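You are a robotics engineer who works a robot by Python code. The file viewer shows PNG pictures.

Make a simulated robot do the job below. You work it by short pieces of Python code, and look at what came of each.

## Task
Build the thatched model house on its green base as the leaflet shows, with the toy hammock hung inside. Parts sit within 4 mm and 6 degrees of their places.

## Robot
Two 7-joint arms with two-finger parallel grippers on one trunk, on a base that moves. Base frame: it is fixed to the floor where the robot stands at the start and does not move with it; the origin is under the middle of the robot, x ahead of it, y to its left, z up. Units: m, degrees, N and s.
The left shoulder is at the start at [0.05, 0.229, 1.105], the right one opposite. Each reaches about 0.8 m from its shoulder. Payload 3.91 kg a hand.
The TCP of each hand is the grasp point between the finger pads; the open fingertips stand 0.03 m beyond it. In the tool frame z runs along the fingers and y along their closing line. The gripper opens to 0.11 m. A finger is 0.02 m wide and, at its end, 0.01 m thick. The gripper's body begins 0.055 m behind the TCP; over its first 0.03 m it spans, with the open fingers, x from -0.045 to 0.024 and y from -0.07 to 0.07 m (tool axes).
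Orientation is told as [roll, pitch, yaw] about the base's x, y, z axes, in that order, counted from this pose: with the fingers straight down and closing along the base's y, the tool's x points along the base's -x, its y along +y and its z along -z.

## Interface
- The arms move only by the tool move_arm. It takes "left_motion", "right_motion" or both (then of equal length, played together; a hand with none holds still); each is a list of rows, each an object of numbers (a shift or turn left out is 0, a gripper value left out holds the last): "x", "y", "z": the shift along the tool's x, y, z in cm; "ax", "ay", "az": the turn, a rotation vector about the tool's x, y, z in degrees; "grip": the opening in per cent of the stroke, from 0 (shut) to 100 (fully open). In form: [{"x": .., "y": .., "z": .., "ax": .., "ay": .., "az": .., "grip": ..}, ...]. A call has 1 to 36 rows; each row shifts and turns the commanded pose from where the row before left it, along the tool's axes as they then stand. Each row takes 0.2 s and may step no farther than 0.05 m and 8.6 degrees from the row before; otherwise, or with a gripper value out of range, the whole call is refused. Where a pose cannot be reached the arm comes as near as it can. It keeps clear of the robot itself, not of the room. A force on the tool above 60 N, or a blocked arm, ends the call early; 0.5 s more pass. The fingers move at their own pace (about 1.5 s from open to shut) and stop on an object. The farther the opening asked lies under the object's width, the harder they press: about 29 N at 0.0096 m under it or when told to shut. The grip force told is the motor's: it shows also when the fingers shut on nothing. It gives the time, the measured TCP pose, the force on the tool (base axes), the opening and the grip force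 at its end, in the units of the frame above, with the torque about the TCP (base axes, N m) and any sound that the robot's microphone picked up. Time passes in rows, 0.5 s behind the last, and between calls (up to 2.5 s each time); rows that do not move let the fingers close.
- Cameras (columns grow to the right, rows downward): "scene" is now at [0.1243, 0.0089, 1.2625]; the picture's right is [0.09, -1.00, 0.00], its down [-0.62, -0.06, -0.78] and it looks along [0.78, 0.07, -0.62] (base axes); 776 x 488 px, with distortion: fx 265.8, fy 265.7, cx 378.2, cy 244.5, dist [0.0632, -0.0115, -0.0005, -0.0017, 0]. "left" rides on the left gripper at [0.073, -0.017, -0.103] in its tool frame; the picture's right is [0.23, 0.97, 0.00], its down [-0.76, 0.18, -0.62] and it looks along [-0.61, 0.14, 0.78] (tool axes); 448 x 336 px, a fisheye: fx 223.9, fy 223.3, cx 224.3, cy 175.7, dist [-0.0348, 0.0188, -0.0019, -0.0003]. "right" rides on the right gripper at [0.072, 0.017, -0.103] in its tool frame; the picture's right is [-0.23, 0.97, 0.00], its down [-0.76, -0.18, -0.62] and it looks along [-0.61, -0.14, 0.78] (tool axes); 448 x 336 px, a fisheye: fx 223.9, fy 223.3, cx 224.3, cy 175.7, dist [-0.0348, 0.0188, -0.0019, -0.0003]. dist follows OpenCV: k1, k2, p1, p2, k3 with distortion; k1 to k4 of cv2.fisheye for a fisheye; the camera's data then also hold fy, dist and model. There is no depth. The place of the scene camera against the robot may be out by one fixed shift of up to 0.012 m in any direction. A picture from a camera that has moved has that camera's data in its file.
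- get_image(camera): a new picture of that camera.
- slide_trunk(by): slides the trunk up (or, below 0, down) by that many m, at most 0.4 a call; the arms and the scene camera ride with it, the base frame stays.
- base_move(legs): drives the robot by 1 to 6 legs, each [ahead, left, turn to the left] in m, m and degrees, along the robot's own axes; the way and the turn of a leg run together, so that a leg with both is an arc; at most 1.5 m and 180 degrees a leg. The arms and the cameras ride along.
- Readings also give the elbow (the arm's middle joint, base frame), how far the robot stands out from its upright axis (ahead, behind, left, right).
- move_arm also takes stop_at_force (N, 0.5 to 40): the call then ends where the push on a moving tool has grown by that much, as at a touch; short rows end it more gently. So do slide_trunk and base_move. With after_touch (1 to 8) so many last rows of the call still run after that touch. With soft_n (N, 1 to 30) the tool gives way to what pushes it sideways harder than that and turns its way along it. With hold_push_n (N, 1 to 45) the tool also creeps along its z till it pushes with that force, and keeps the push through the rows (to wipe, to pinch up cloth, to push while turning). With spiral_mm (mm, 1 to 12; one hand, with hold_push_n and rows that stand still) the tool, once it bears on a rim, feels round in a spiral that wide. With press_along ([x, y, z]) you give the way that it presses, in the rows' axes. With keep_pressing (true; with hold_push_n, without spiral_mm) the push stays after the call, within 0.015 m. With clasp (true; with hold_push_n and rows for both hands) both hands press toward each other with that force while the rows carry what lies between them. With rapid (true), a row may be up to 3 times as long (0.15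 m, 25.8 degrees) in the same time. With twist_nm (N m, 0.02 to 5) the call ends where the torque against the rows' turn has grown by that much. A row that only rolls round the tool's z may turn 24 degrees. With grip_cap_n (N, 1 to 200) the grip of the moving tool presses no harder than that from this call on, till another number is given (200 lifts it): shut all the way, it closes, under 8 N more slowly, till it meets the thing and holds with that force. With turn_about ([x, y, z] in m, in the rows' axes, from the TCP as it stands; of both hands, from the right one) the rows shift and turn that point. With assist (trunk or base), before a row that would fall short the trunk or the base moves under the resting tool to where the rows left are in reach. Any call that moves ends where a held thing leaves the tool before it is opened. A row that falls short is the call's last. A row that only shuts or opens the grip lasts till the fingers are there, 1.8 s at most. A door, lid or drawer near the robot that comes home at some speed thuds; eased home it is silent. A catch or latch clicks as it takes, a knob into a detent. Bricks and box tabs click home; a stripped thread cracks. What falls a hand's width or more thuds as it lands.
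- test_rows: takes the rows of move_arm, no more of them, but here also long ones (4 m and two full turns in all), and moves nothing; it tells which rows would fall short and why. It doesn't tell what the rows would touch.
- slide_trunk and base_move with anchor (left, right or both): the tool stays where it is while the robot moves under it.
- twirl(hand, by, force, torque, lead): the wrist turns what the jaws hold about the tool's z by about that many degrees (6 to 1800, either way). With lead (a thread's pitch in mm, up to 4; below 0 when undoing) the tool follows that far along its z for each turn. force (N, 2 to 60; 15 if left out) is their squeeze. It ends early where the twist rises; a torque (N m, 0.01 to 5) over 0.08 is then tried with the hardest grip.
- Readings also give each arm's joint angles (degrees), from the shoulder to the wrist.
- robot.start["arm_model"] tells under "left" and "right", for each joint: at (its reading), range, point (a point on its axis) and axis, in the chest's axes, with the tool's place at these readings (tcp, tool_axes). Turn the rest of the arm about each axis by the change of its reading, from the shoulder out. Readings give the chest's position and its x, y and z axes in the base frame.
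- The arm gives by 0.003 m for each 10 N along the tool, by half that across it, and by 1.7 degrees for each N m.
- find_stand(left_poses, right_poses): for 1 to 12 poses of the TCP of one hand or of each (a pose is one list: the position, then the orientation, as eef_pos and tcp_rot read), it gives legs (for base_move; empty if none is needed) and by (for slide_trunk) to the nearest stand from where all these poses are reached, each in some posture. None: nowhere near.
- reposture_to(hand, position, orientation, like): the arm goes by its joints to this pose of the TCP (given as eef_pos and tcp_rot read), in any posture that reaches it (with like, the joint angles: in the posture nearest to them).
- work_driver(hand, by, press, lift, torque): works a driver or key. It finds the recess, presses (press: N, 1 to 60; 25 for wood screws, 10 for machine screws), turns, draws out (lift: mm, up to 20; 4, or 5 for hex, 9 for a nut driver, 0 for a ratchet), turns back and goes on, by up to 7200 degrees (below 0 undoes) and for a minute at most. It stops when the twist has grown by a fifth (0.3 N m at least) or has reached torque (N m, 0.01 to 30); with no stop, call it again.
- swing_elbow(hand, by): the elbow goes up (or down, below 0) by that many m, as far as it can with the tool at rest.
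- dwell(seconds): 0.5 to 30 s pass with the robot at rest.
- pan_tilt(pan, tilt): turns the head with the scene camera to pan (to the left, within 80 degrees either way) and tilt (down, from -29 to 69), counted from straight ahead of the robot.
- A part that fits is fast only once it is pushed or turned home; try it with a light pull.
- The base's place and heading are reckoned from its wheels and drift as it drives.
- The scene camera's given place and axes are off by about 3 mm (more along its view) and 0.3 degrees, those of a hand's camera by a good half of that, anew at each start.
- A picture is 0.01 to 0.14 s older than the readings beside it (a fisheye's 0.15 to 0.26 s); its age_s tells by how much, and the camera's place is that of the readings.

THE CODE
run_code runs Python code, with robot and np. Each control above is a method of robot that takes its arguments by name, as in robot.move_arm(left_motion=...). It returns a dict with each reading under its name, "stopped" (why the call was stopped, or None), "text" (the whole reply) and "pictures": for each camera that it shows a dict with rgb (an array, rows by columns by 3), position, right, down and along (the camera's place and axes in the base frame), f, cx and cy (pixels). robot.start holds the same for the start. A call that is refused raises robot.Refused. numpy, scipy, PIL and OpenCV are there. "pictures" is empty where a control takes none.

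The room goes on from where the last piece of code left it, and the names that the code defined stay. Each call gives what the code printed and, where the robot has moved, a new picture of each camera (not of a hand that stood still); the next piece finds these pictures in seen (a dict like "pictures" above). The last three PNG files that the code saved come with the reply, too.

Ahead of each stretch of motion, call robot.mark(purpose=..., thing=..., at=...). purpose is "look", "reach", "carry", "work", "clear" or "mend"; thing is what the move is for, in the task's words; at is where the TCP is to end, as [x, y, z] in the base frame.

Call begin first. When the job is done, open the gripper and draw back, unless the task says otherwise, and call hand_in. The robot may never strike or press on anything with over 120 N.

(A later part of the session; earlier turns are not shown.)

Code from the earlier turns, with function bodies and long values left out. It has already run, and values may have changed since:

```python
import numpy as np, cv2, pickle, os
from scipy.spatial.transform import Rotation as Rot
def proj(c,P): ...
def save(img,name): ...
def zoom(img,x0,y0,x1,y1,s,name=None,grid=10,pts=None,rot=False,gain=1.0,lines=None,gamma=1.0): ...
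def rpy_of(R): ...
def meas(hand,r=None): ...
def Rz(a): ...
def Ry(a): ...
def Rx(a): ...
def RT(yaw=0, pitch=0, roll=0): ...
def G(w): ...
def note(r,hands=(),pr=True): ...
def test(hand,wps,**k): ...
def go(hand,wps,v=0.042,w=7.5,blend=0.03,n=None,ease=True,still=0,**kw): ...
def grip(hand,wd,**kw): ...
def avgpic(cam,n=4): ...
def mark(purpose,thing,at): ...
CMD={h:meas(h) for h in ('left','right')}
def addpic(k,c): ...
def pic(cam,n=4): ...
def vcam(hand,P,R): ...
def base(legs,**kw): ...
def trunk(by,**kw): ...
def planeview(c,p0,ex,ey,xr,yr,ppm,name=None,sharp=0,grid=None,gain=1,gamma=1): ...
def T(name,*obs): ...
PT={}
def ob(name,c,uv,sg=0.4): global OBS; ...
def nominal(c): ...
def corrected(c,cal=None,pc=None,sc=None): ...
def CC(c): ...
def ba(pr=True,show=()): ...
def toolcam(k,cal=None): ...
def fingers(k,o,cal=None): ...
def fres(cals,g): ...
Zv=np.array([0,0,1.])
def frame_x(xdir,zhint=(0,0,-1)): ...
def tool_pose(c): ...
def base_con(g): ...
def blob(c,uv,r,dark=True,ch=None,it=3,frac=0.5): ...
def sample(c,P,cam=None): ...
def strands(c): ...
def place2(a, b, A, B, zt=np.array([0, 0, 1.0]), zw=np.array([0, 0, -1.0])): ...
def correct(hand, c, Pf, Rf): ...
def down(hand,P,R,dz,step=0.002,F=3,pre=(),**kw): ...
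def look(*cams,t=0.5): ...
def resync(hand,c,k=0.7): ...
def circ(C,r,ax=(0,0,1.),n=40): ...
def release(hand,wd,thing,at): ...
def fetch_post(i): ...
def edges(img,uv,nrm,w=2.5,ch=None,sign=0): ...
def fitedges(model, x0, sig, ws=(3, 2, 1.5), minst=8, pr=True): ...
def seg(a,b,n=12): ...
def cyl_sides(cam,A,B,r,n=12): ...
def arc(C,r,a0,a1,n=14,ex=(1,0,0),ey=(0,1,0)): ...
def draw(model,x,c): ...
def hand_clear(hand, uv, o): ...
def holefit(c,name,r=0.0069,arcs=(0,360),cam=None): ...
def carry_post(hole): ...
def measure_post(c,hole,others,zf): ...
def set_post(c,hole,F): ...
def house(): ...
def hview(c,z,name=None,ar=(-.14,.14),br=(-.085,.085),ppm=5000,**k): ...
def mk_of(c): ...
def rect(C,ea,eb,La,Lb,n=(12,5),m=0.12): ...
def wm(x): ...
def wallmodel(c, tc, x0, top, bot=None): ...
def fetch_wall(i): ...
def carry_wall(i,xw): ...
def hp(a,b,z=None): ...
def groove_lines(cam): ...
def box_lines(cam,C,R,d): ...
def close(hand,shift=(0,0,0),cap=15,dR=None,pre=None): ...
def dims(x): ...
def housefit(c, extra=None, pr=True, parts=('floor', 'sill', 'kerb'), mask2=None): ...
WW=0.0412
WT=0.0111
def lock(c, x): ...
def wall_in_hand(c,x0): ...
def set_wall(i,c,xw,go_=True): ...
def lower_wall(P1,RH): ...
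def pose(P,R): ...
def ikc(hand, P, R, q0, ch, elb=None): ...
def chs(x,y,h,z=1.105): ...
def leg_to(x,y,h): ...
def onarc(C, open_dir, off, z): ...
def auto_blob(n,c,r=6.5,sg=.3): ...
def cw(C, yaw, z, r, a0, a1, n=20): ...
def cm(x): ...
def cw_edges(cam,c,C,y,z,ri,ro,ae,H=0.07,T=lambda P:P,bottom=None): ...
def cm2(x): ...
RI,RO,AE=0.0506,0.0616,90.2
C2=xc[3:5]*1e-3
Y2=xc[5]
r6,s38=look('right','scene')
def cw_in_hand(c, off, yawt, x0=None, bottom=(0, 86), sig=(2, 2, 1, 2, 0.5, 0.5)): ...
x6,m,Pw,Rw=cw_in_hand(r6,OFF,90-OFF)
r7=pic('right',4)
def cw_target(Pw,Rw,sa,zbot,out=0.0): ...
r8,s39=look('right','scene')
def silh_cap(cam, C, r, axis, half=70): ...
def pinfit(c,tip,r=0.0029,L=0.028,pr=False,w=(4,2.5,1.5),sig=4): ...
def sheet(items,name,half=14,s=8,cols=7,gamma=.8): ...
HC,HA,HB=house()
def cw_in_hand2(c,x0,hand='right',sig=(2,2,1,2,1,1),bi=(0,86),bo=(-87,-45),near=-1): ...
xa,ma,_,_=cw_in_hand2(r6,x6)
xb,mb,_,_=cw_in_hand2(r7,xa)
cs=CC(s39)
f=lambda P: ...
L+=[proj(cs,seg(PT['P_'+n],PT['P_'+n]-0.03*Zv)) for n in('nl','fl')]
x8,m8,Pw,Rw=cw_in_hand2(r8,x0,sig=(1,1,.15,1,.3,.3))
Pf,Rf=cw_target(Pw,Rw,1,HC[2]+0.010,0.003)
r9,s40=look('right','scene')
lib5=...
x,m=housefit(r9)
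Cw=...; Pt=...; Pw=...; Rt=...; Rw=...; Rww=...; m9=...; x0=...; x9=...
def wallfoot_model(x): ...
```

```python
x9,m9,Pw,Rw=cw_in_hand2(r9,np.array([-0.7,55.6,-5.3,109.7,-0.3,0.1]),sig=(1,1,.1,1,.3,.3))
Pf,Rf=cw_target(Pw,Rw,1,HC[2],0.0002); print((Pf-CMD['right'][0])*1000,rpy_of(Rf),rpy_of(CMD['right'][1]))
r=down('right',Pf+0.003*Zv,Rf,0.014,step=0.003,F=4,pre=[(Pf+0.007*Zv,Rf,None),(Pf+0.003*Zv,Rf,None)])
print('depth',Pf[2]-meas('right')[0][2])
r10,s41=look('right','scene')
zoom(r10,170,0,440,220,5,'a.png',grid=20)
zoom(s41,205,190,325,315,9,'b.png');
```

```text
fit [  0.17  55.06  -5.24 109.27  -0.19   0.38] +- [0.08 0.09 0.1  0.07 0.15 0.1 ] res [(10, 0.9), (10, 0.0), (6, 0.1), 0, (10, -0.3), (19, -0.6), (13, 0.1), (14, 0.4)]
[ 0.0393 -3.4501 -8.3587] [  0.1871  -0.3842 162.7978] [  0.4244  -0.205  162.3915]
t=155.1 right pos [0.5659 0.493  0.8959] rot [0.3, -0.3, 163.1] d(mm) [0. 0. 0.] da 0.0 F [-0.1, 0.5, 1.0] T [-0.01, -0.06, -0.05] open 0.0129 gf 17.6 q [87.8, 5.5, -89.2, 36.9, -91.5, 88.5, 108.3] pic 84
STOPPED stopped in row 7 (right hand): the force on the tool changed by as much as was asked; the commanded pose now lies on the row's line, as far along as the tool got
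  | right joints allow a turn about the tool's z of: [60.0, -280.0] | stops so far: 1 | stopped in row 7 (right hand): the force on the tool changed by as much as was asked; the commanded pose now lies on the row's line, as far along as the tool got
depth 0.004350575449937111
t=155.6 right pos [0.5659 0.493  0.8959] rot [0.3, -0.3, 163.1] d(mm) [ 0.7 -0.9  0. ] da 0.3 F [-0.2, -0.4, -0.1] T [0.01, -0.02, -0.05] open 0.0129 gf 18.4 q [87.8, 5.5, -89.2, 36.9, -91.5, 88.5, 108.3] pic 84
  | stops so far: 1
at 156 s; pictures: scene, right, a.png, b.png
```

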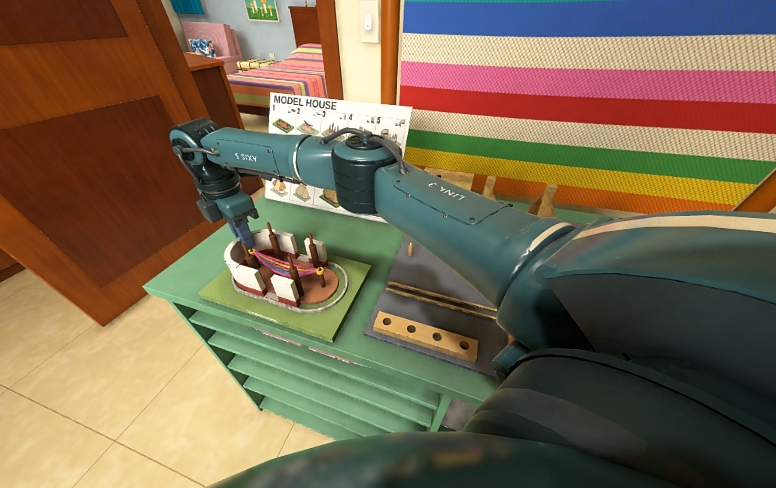

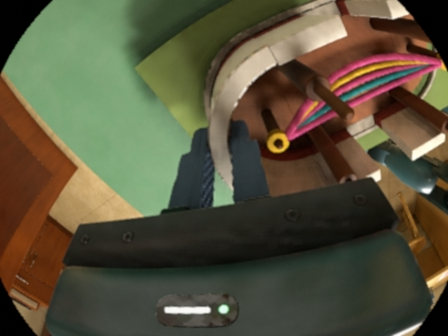

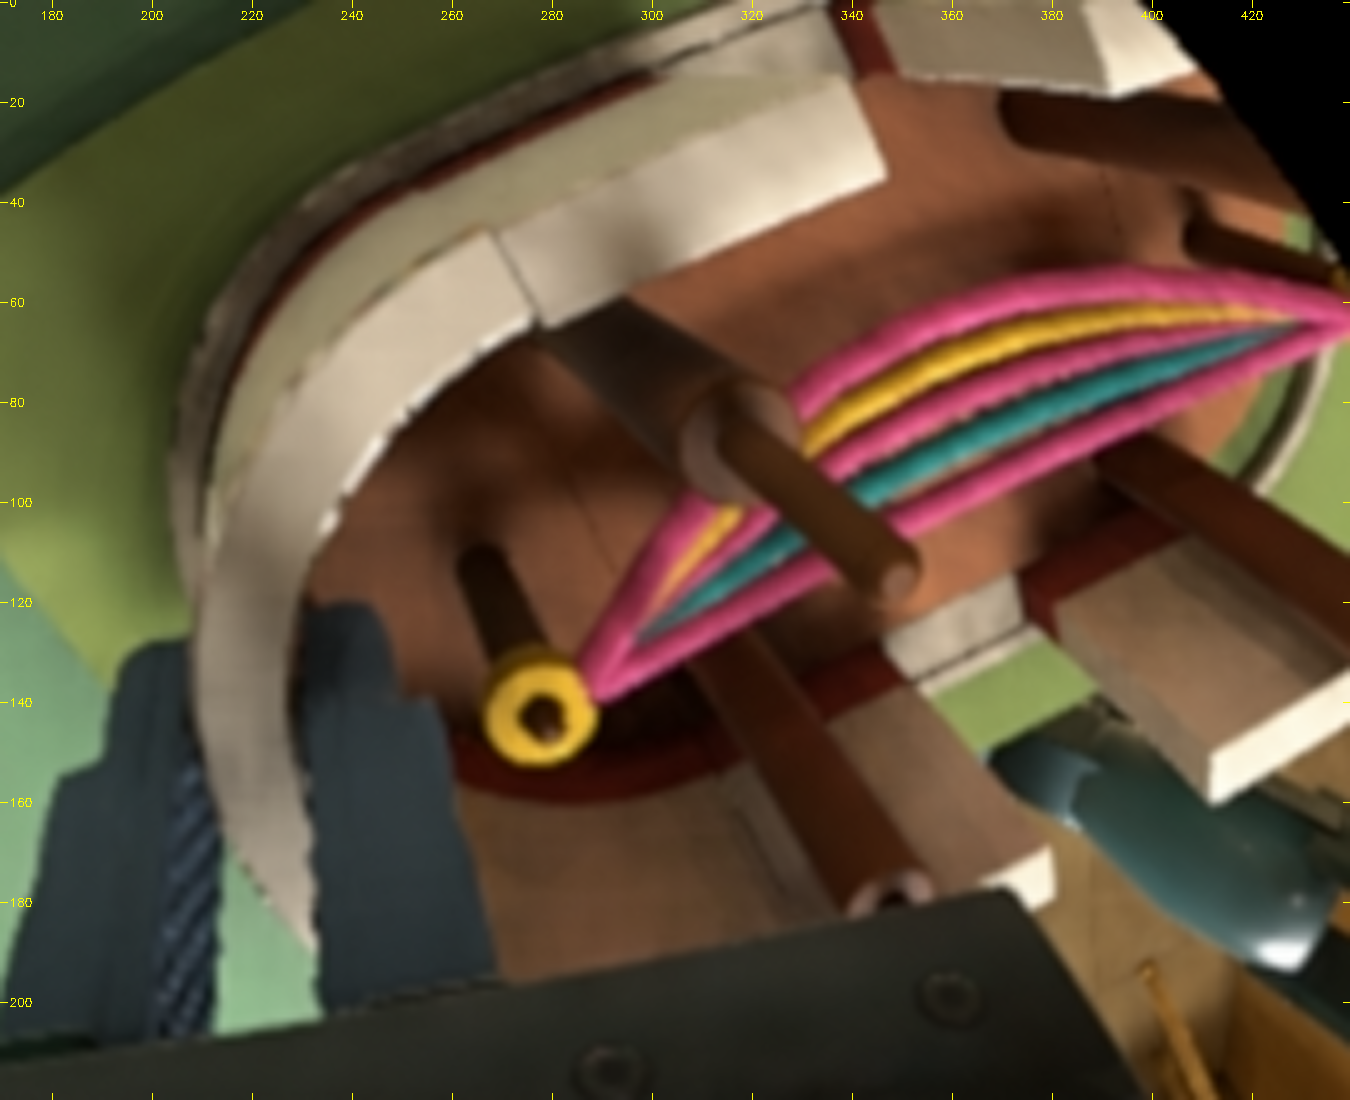

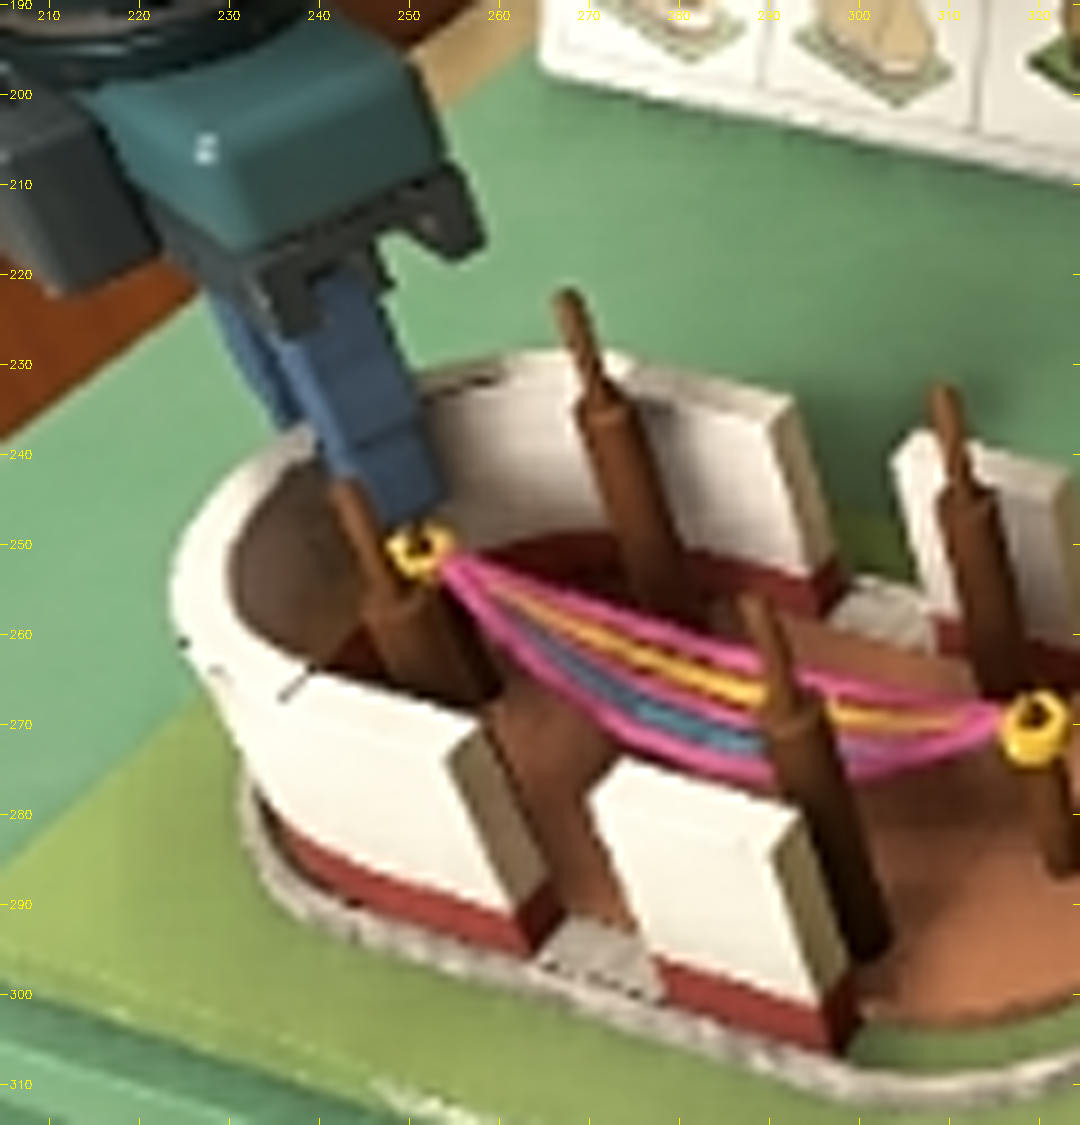

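```python
P0,Ra=CMD['right']
release('right',0.021,'round wall',P0+0.09*Zv)
OFF2=-25
Pg=onarc(C2,Y2,OFF2,.885); Rg=RT(Y2+90+OFF2)
wps=[(np.r_[P0[:2],0.96],Ra),(np.r_[P0[:2]+[0.01,-0.02],0.995],Ra),((0.66,0.15,0.99),RT(160),G(0.04)),((0.77,-0.2,0.975),Rg,G(0.04)),(np.r_[Pg[:2]+[-0.01,0.005],0.955],Rg,G(0.04)),(np.r_[Pg[:2],0.935],Rg,G(0.04))]
t=test('right',wps+[(Pg,Rg)],blend=.04)
if 'every row' in t['text']:
    mark('reach','round wall',Pg)
    go('right',wps,blend=.04)
    r11,s42=look('right','scene'); cr=CC(r11)
    m=lambda x:cw_edges(cr,r11,x[0:2]*1e-3,x[2],x[3]*1e-3,RI,RO,AE,bottom=(-86,-30))
    xc2=fitedges(m,[C2[0]*1e3,C2[1]*1e3,Y2,878.5],[3,3,1,1],ws=(4,2.5,1.5))
    zoom(r11,60,0,400,230,4.5,'a.png',grid=20,lines=draw(m,xc2,r11))
    zoom(s42,205,190,365,325,7,'b.png')
```

```text
28 rows: every row is in reach
t=162.0 right pos [ 0.9087 -0.3661  0.9384] rot [0.0, -0.2, 158.3] d(mm) [ 4.7 -0.6  3.4] da 0.4 F [0.0, -0.3, -0.2] T [0.0, 0.0, 0.02] open 0.0397 gf 0.1 q [84.8, 106.6, -83.5, 34.0, -90.3, 92.3, 9.3] pic 86
  | right joints allow a turn about the tool's z of: [160.0, -180.0] | stops so far: 1
t=162.5 right pos [ 0.909  -0.3659  0.9385] rot [0.0, -0.1, 158.3] d(mm) [ 5.  -0.4  3.5] da 0.4 F [-0.5, 0.2, -0.6] T [-0.03, -0.01, -0.05] open 0.0397 gf 0.2 q [84.7, 106.7, -83.5, 34.1, -90.4, 92.2, 9.4] pic 86
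  | stops so far: 1
fit [ 924.23 -312.29   93.2   878.01] +- [0.07 0.07 0.09 0.18] res [(50, -0.1), (50, 0.1), (6, -0.0), (6, -0.0), (11, 0.2)]
at 163 s; pictures: scene, right, a.png, b.png
```

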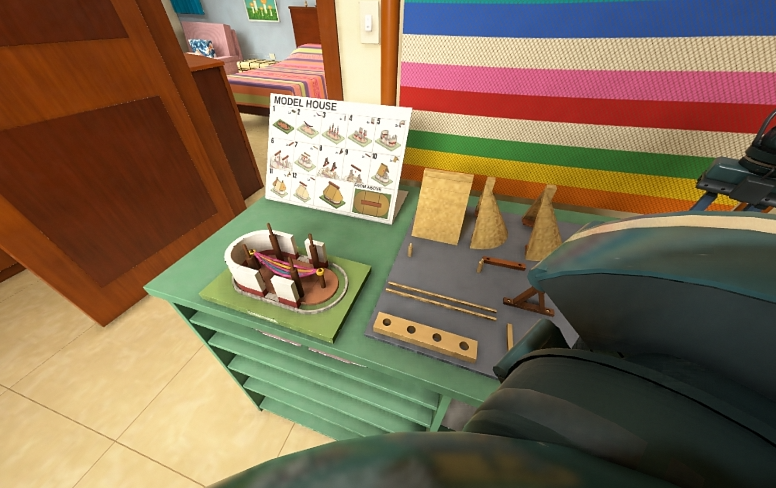

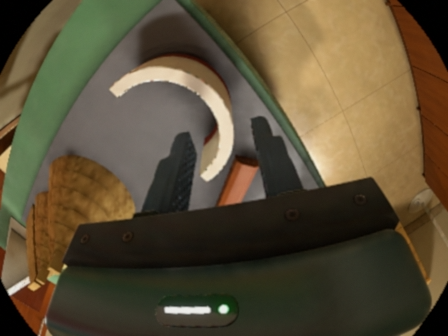

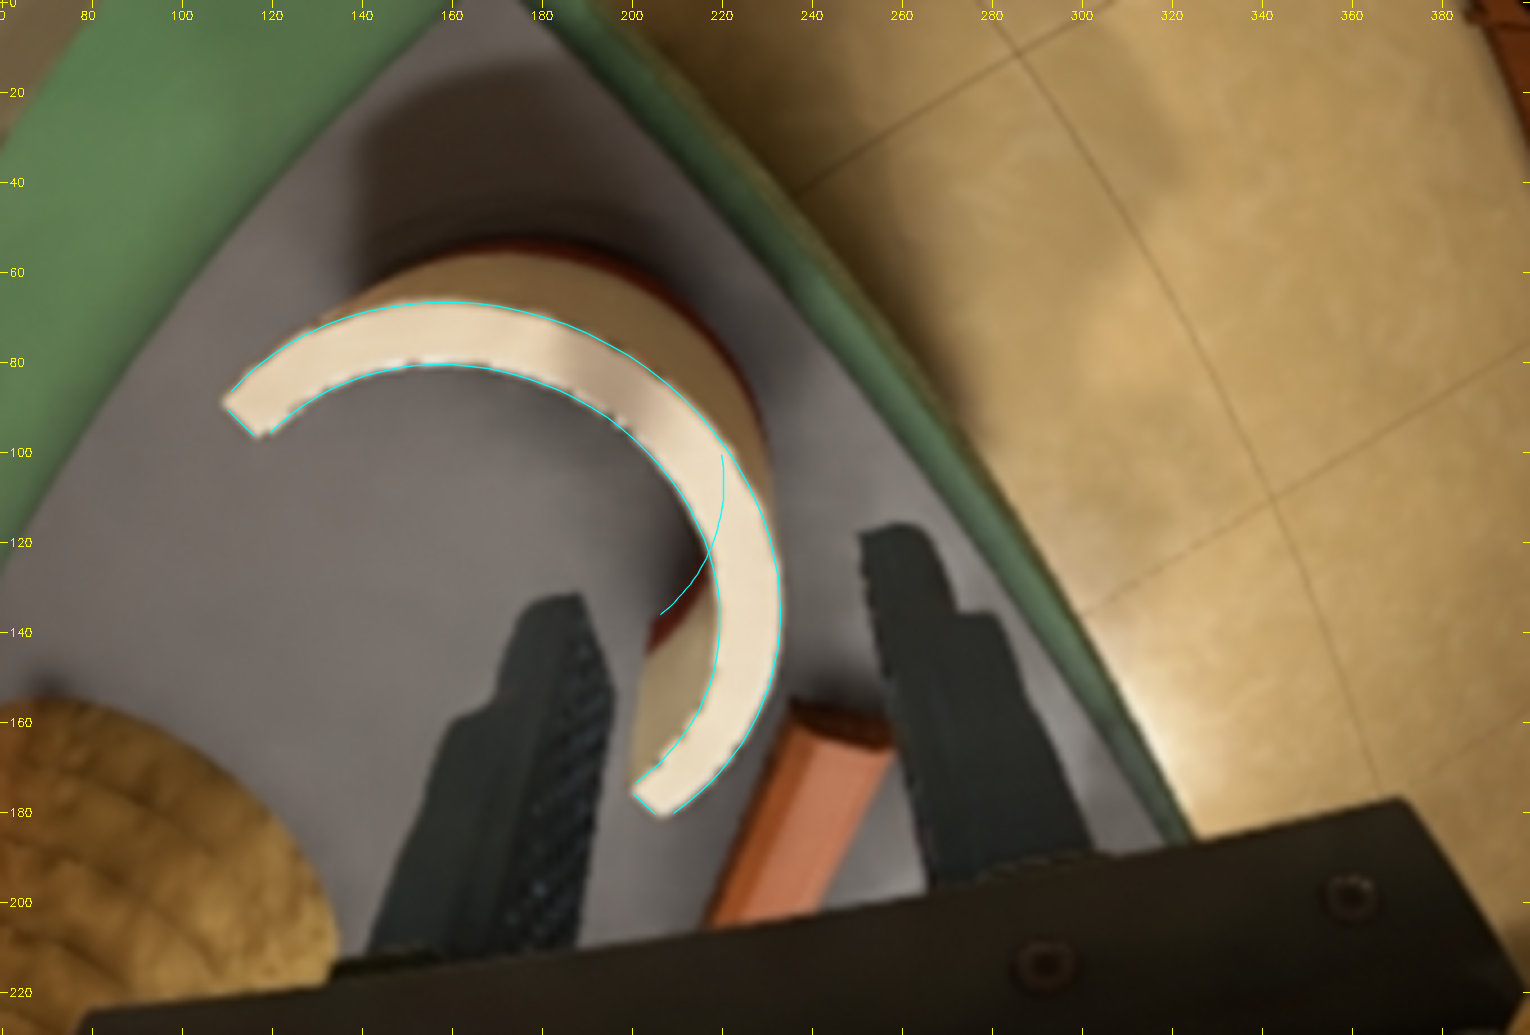

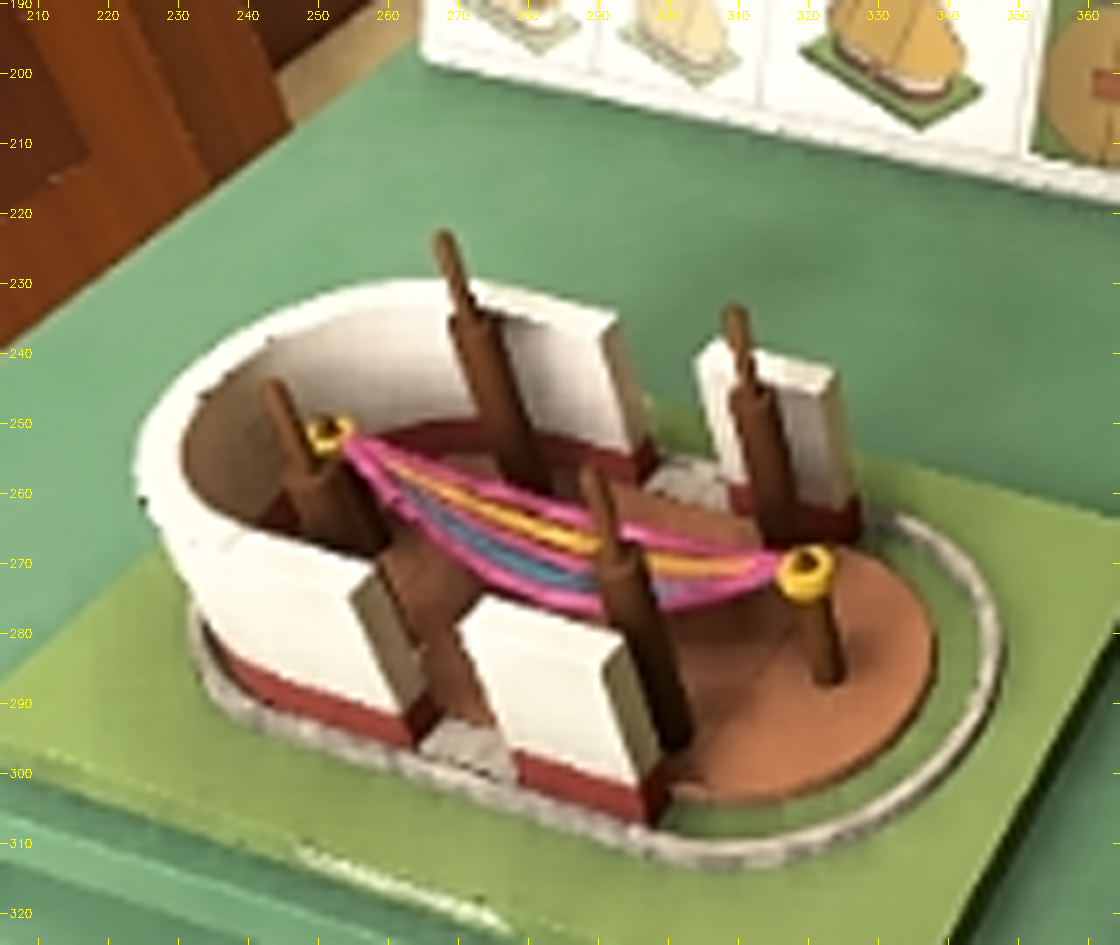

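```python
lib6=r'''
EK={}
def ek_reset(hand,sp=0.0012,sr=0.22):
    EK[hand]=dict(C=np.diag([sp**2]*3+[np.radians(sr)**2]*3),at=CMD[hand][0].copy())
def skew(v): return np.array([[0,-v[2],v[1]],[v[2],0,-v[0]],[-v[1],v[0],0]])
def ek_update(hand,c):
    e=EK[hand]; P,R=CMD[hand]; D=P-e['at']
    if np.linalg.norm(D)<0.004 and e.get('n',0)>0: return
    F=np.eye(6); F[:3,3:]=-skew(D); C=F@e['C']@F.T+np.diag([.0003**2,.0003**2,.0006**2]+[np.radians(.02)**2]*3)
    Pt,Rt=tool_pose(c); z=np.r_[Pt-P,Rot.from_matrix(Rt@R.T).as_rotvec()]
    K=C@np.linalg.inv(C+np.diag([.001**2]*3+[np.radians(.22)**2]*3)); d=K@z
    CMD[hand]=(P+d[:3],Rot.from_rotvec(d[3:]).as_matrix()@R); c['cmd']=CMD[hand]
    e['C']=(np.eye(6)-K)@C; e['at']=CMD[hand][0].copy(); e['n']=e.get('n',0)+1
def look(*cams,t=0.5):
    r=robot.dwell(seconds=t); note(r,[k for k in cams if k!='scene'])
    out=[pic(k,5) for k in cams]
    for c in out:
        if c['cam']!='scene' and max(map(abs,r[c['cam']+'_force']))<2.5: ek_update(c['cam'],c)
    return out
def local(hand,c,Pf,Rf,pr=True):
    # commanded pose that brings the tool from where picture c shows it to Pf,Rf
    Pt,Rt=tool_pose(c); Pc,Rq=CMD[hand]; dR=Rf@Rt.T
    if pr: print('move by',((Pf-Pt)*1000).round(1),'turn',np.degrees(Rot.from_matrix(dR).as_rotvec()).round(2))
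    return Pc+(Pf-Pt),dR@Rq
'''
open('lib6.py','w').write(lib6); exec(lib6)
ek_reset('left'); ek_reset('right'); EK['right']['at']=np.array([0.566,0.493,0.9])
ek_update('right',r11); print(CMD['right'][0]-tool_pose(r11)[0],rpy_of(CMD['right'][1]))
C2=xc2[:2]*1e-3; Y2=xc2[2]
Pg,Rg=local('right',r11,onarc(C2,Y2,OFF2,xc2[3]*1e-3+0.0062),RT(Y2+90+OFF2))
go('right',[(np.r_[Pg[:2],0.92],Rg,G(0.032)),(Pg,Rg,G(0.032))],v=0.025)
r12,s43=look('right','scene')
kw2=dict(near=1,bi=(-86,-40),bo=(-10,60))
xa,ma,Pw,Rw=cw_in_hand2(r12,np.array([0,-56,-6.2,-65,0,0]),sig=(2,2,.6,1,.3,.3),**kw2)
zoom(r12,50,20,300,220,6,'a.png',grid=20,lines=draw(ma,xa,r12));
```

```text
[-0.0003  0.0004 -0.0005] [  0.1108  -0.0517 158.1393]
move by [ -4.3   1.  -52.9] turn [-0.16 -0.3  -0.06]
t=163.6 right pos [ 0.904  -0.3639  0.8846] rot [0.3, 0.5, 158.0] d(mm) [ 0.8 -0.   0.9] da 0.3 F [0.1, -0.4, -0.8] T [0.0, -0.01, -0.01] open 0.0323 gf 0.0 q [91.3, 108.5, -100.1, 38.3, -83.6, 83.8, 11.7] pic 88
  | right joints allow a turn about the tool's z of: [160.0, -180.0] | stops so far: 1
t=164.1 right pos [ 0.9041 -0.3637  0.8848] rot [0.3, 0.5, 158.0] d(mm) [0.9 0.2 1.1] da 0.3 F [0.5, -0.5, -0.3] T [0.01, -0.01, -0.01] open 0.0323 gf 0.1 q [91.3, 108.5, -100.0, 38.4, -83.7, 83.8, 11.8] pic 88
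  | stops so far: 1
fit [  0.38 -54.96  -6.33 -65.02  -0.07   0.08] +- [0.07 0.06 0.18 0.2  0.13 0.1 ] res [(41, 0.3), (42, -0.3), 0, (6, 0.0), (6, -0.1), (24, 0.0), 0, (5, -0.9)]
at 164 s; pictures: scene, right, a.png
```

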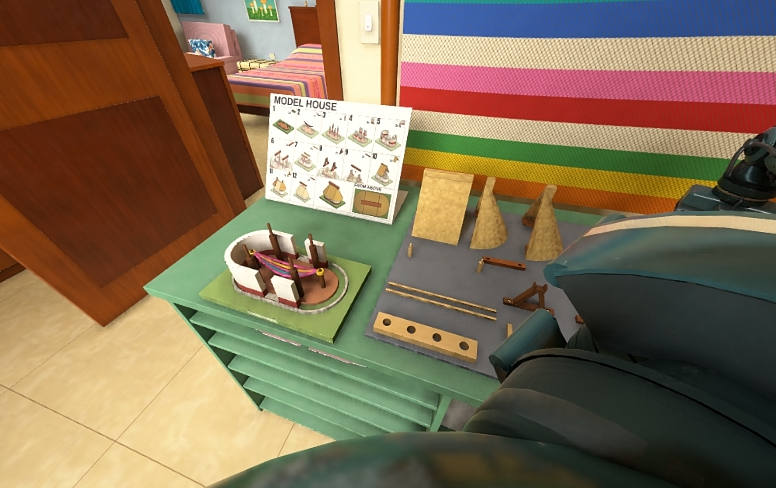

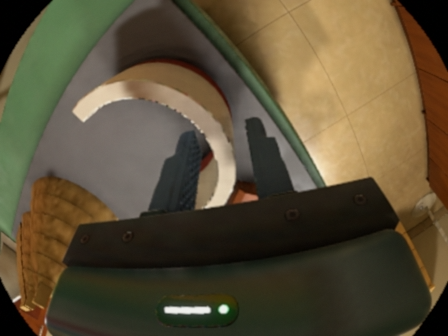

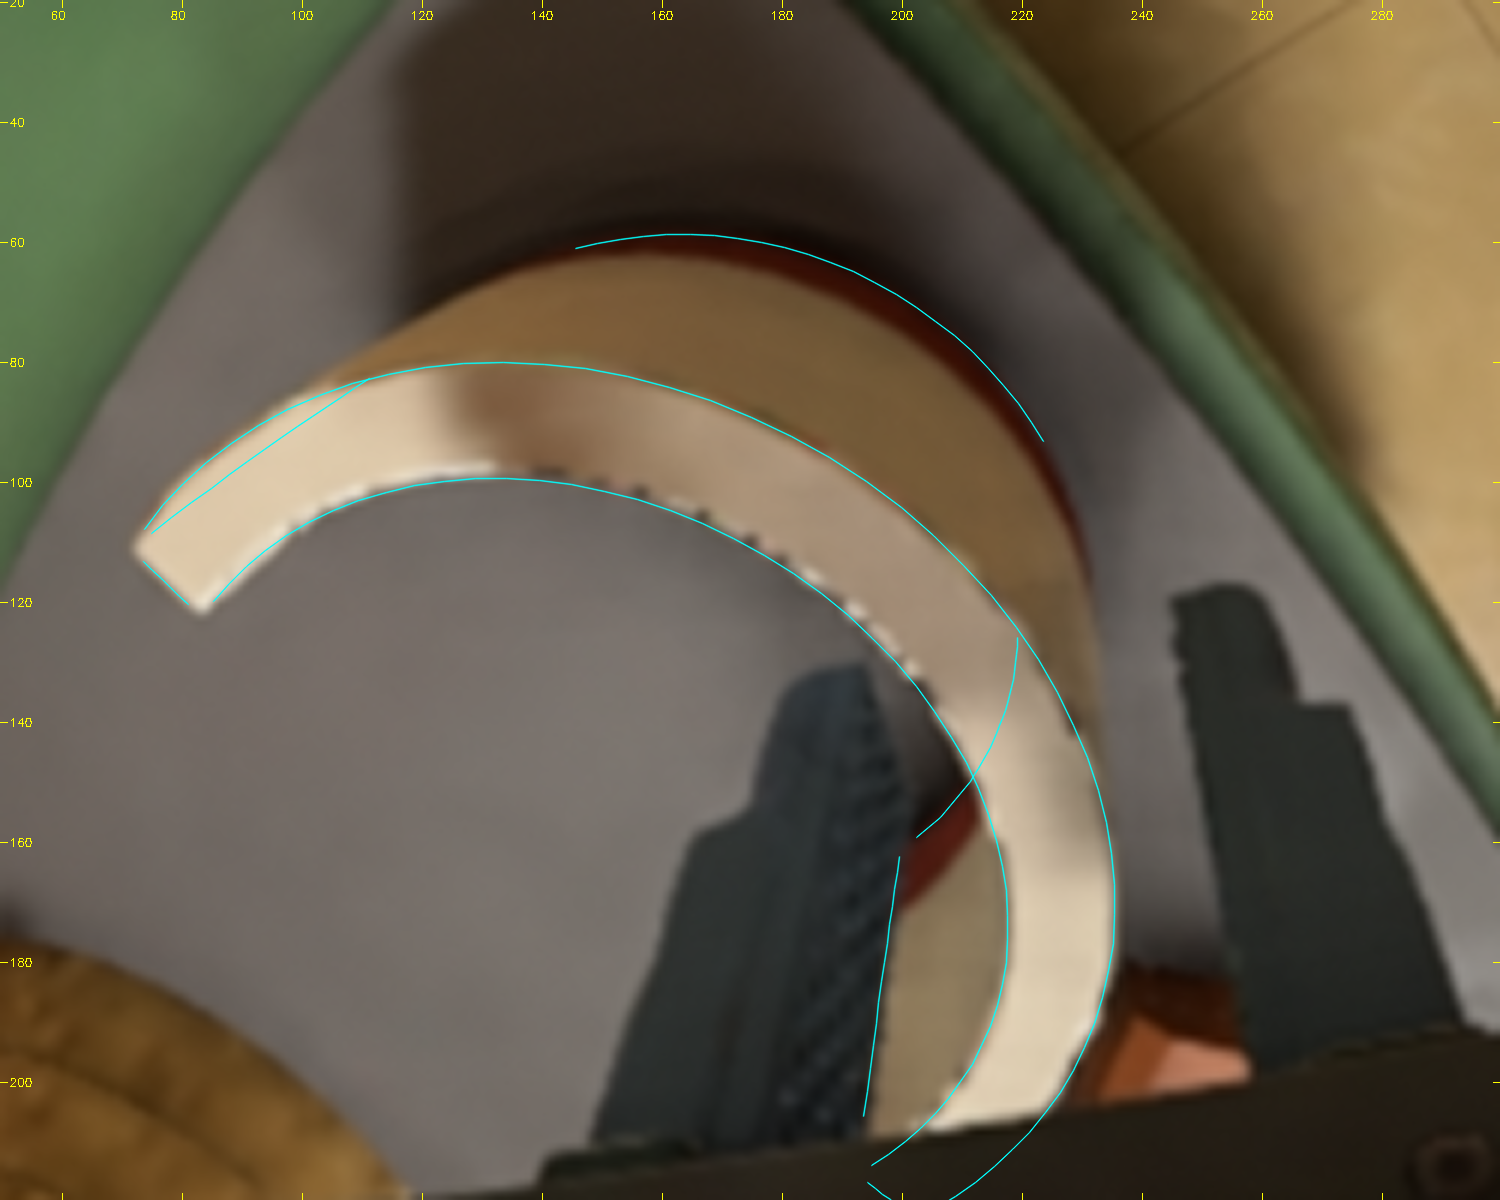

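```python
r=close('right',cap=20)
r13=pic('right',4)
xb,mb,Pw,Rw=cw_in_hand2(r13,xa,sig=(1,1,.3,1,.3,.3),**kw2)
Pf,Rf=cw_target(Pw,Rw,-1,HC[2]+0.010,0.006); print(Pf,rpy_of(Rf))
P0,Ra=CMD['right']
wps=[(P0+0.05*Zv,Ra),(P0+[-0.025,0.01,0.09],Ra),((0.75,-0.2,0.975),Ra),(np.r_[Pf[:2]+[0.02,-0.08],0.975],Rf),(np.r_[Pf[:2]+[0,-0.008],0.945],Rf),(Pf,Rf)]
t=test('right',wps,blend=.03)
if 'every row' in t['text']:
    mark('carry','round wall',Pf-0.015*Zv)
    go('right',wps,blend=.03)
    r14,s44=look('right','scene')
    x14,m14,Pw,Rw=cw_in_hand2(r14,xb,sig=(1,1,.2,1,.3,.3),**kw2)
    x,m=housefit(r14)
    zoom(r14,0,0,300,230,5,'a.png',lines=draw(m14,x14,r14)+draw(m,x,r14),grid=20)
    zoom(s44,225,190,385,335,7,'b.png')
```

```text
t=165.3 right pos [ 0.9042 -0.3637  0.8848] rot [0.3, 0.5, 158.0] d(mm) [ 0.6 -0.2  0.5] da 0.3 F [0.4, -0.3, -0.3] T [0.06, 0.04, -0.04] open 0.0129 gf 17.8 q [91.4, 108.5, -100.0, 38.3, -83.6, 83.8, 11.8] pic 90
  | right joints allow a turn about the tool's z of: [160.0, -180.0] | stops so far: 1
fit [  0.51 -55.54  -6.56 -64.72   0.18  -0.02] +- [0.07 0.12 0.23 0.22 0.15 0.13] res [(29, 0.3), (20, -0.4), 0, (6, 0.0), 0, (20, 0.0), 0, (3, -0.4)]
[0.5319 0.264  0.9116] [ -0.1758   0.0222 156.7844]
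22 rows: every row is in reach
t=170.2 right pos [0.5322 0.2636 0.9099] rot [-0.2, 0.2, 157.0] d(mm) [ 0.3 -0.4 -1.7] da 0.3 F [0.6, -1.0, -0.5] T [0.0, 0.03, 0.05] open 0.0128 gf 17.8 q [77.9, 48.1, -76.7, 114.9, -95.9, 97.3, 148.7] pic 92
  | right joints allow a turn about the tool's z of: [20.0, -320.0] | stops so far: 1
t=170.7 right pos [0.5323 0.2634 0.9102] rot [-0.2, 0.2, 157.0] d(mm) [ 0.4 -0.6 -1.4] da 0.3 F [-0.7, 0.0, -1.2] T [-0.03, 0.0, 0.0] open 0.0128 gf 18.0 q [77.9, 48.2, -76.7, 114.9, -95.9, 97.3, 148.7] pic 92
  | stops so far: 1
fit [  0.56 -55.32  -6.6  -64.58   0.18   0.01] +- [0.07 0.12 0.17 0.21 0.15 0.12] res [(26, 0.2), (21, -0.1), 0, (6, 0.0), (3, -0.9), (24, 0.1), 0, (4, -0.8)]
house in picture [ 1.55  0.62 -0.11  1.27]
at 171 s; pictures: scene, right, a.png, b.png
```

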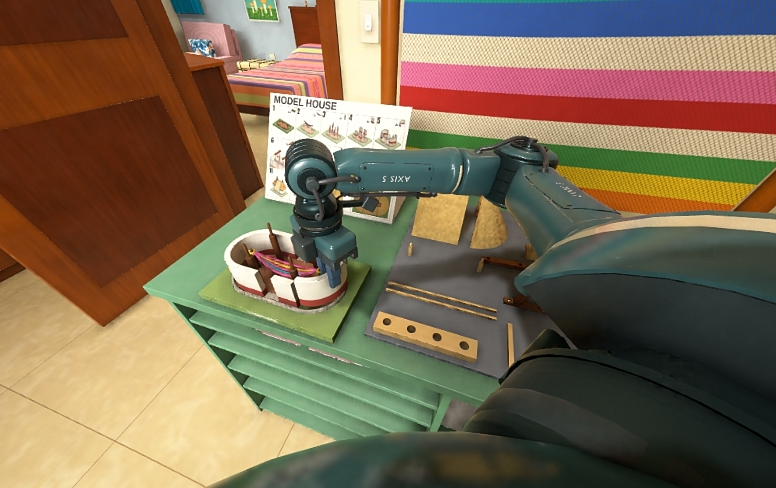

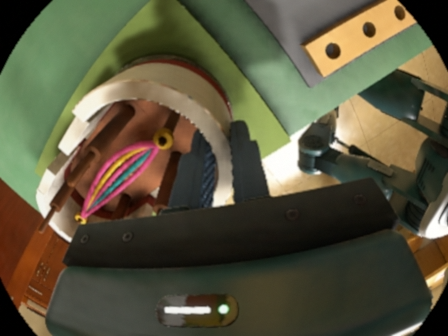

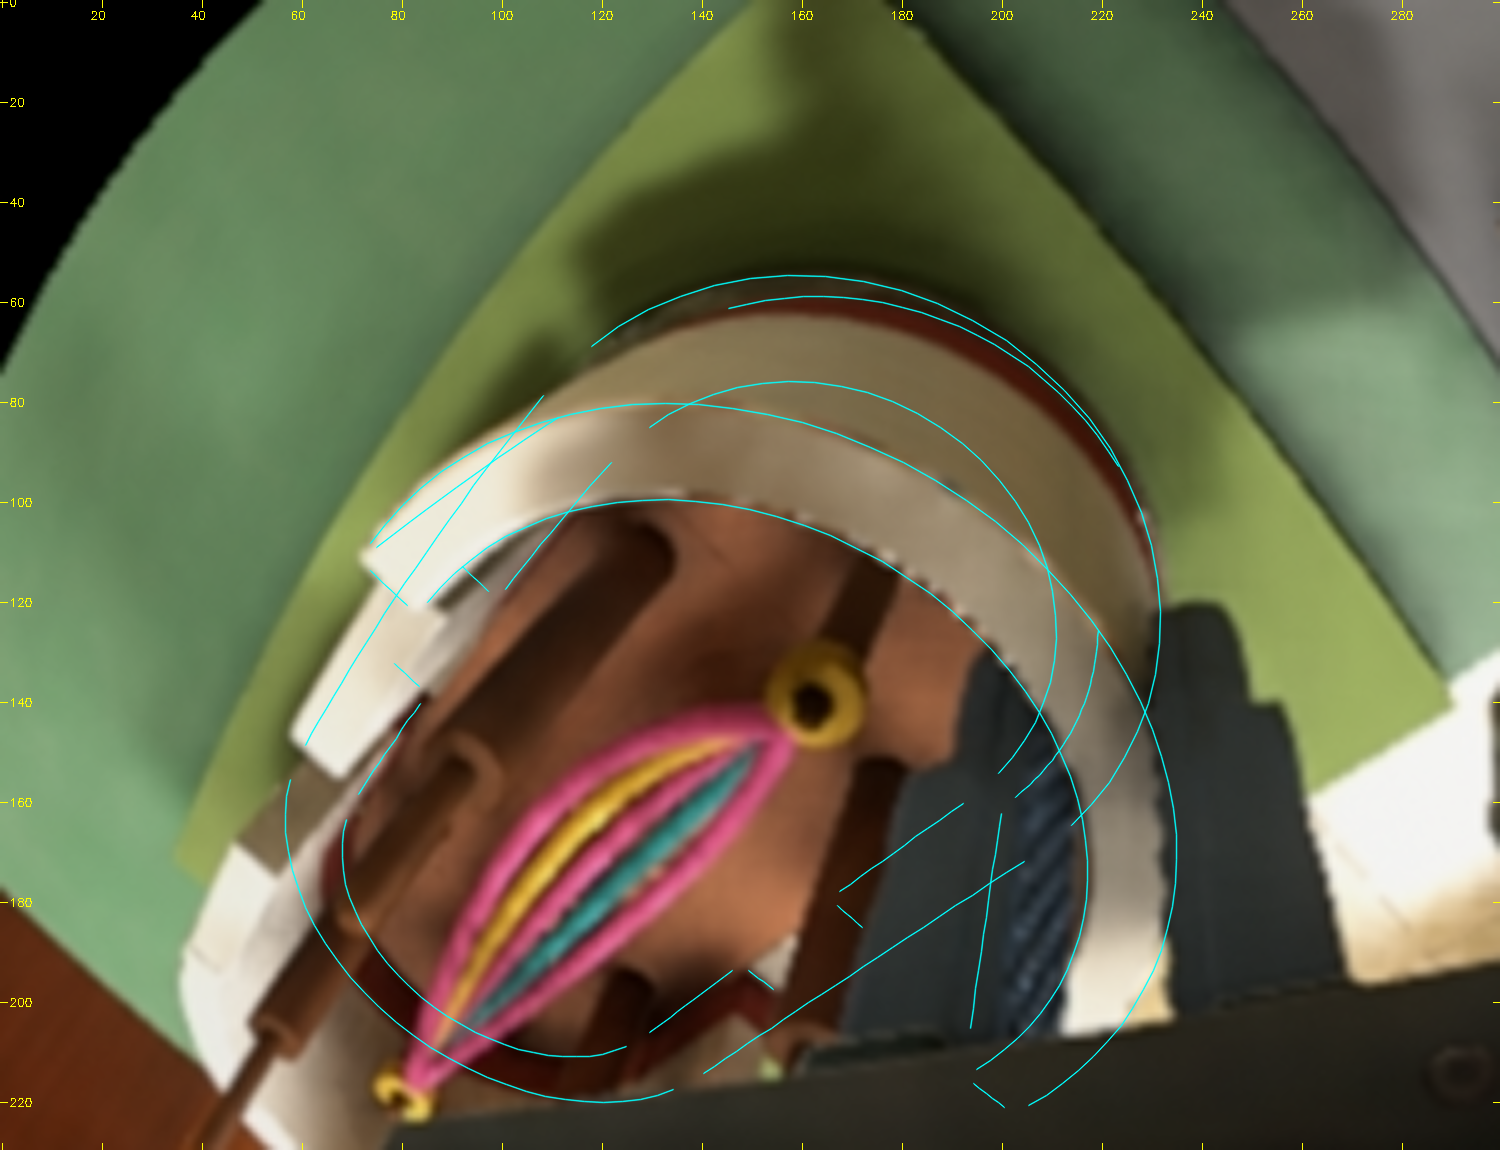

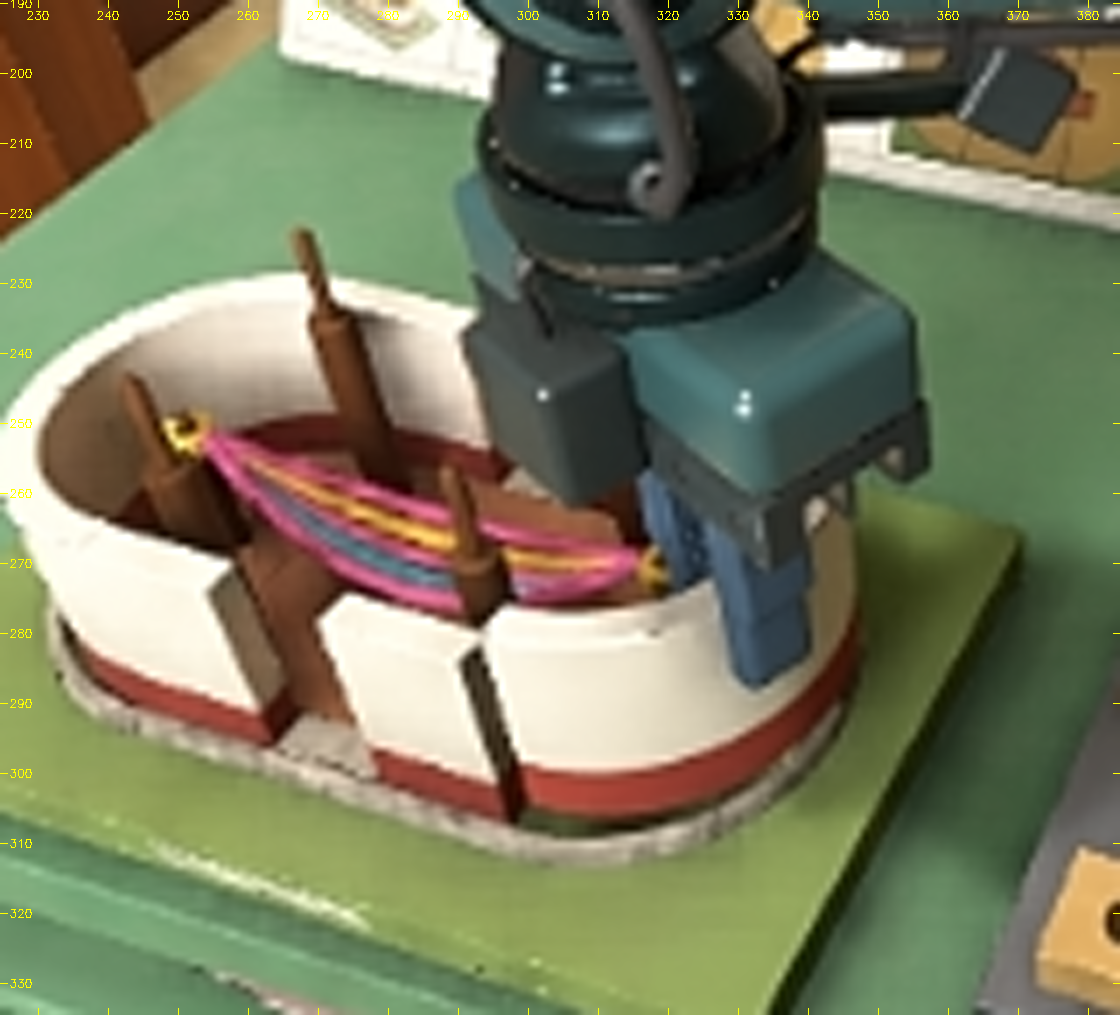

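```python
import inspect
c=r14; cam=CC(c)
names=[k for k in PT]
print(names)
print(c.keys())
pts=[proj(cam,PT[k])[0] for k in ['ft1','ft2','ft3','ft4','P_nr','P_fr','P_nl','P_fl','pegR','pegL'] if k in PT]
print(np.round(pts,1))
im=zoom(c['rgb'],0,0,448,336,3,'a.png',grid=50,pts=pts)
im=zoom(s44['rgb'],230,110,490,330,5,'b.png',grid=50)
```

```text
['h_nr', 'h_nl', 'h_fl', 'h_fr', 'pegR', 'pegL', 'pegRf', 'pegLf', 'e_far', 'e_near', 'sp1', 'pin1', 'pin2', 'pin3', 'pin4', 'wp1a', 'wp1b', 'tb1a', 'tb1b', 'tb2a', 'tb2b', 'sp2', 'e2_near', 'e2_far', 'tr1a', 'w4tr', 'tr1b', 'sh1', 'sh2', 'ft1', 'ft2', 'sh3', 'sh4', 'ft3', 'ft4', 'P_fl', 'P_fr', 'P_nr', 'P_nl']
dict_keys(['position', 'right', 'down', 'along', 'f', 'cx', 'cy', 'fy', 'dist', 'model', 'age_s', 'rgb', 'id', 'cam', 't', 'stand', 'meas', 'cmd', 'opening', 'chest', 'head'])
[[333.3  50.2]
 [369.4  28.8]
 [400.   12.1]
 [425.2  -0.9]
 [152.4 241.4]
 [ 70.5 181.7]
 [ 97.8 268.4]
 [ 40.2 230.1]
 [162.  141.3]
 [ 78.6 220.3]]
at 171 s; pictures: a.png, b.png
```

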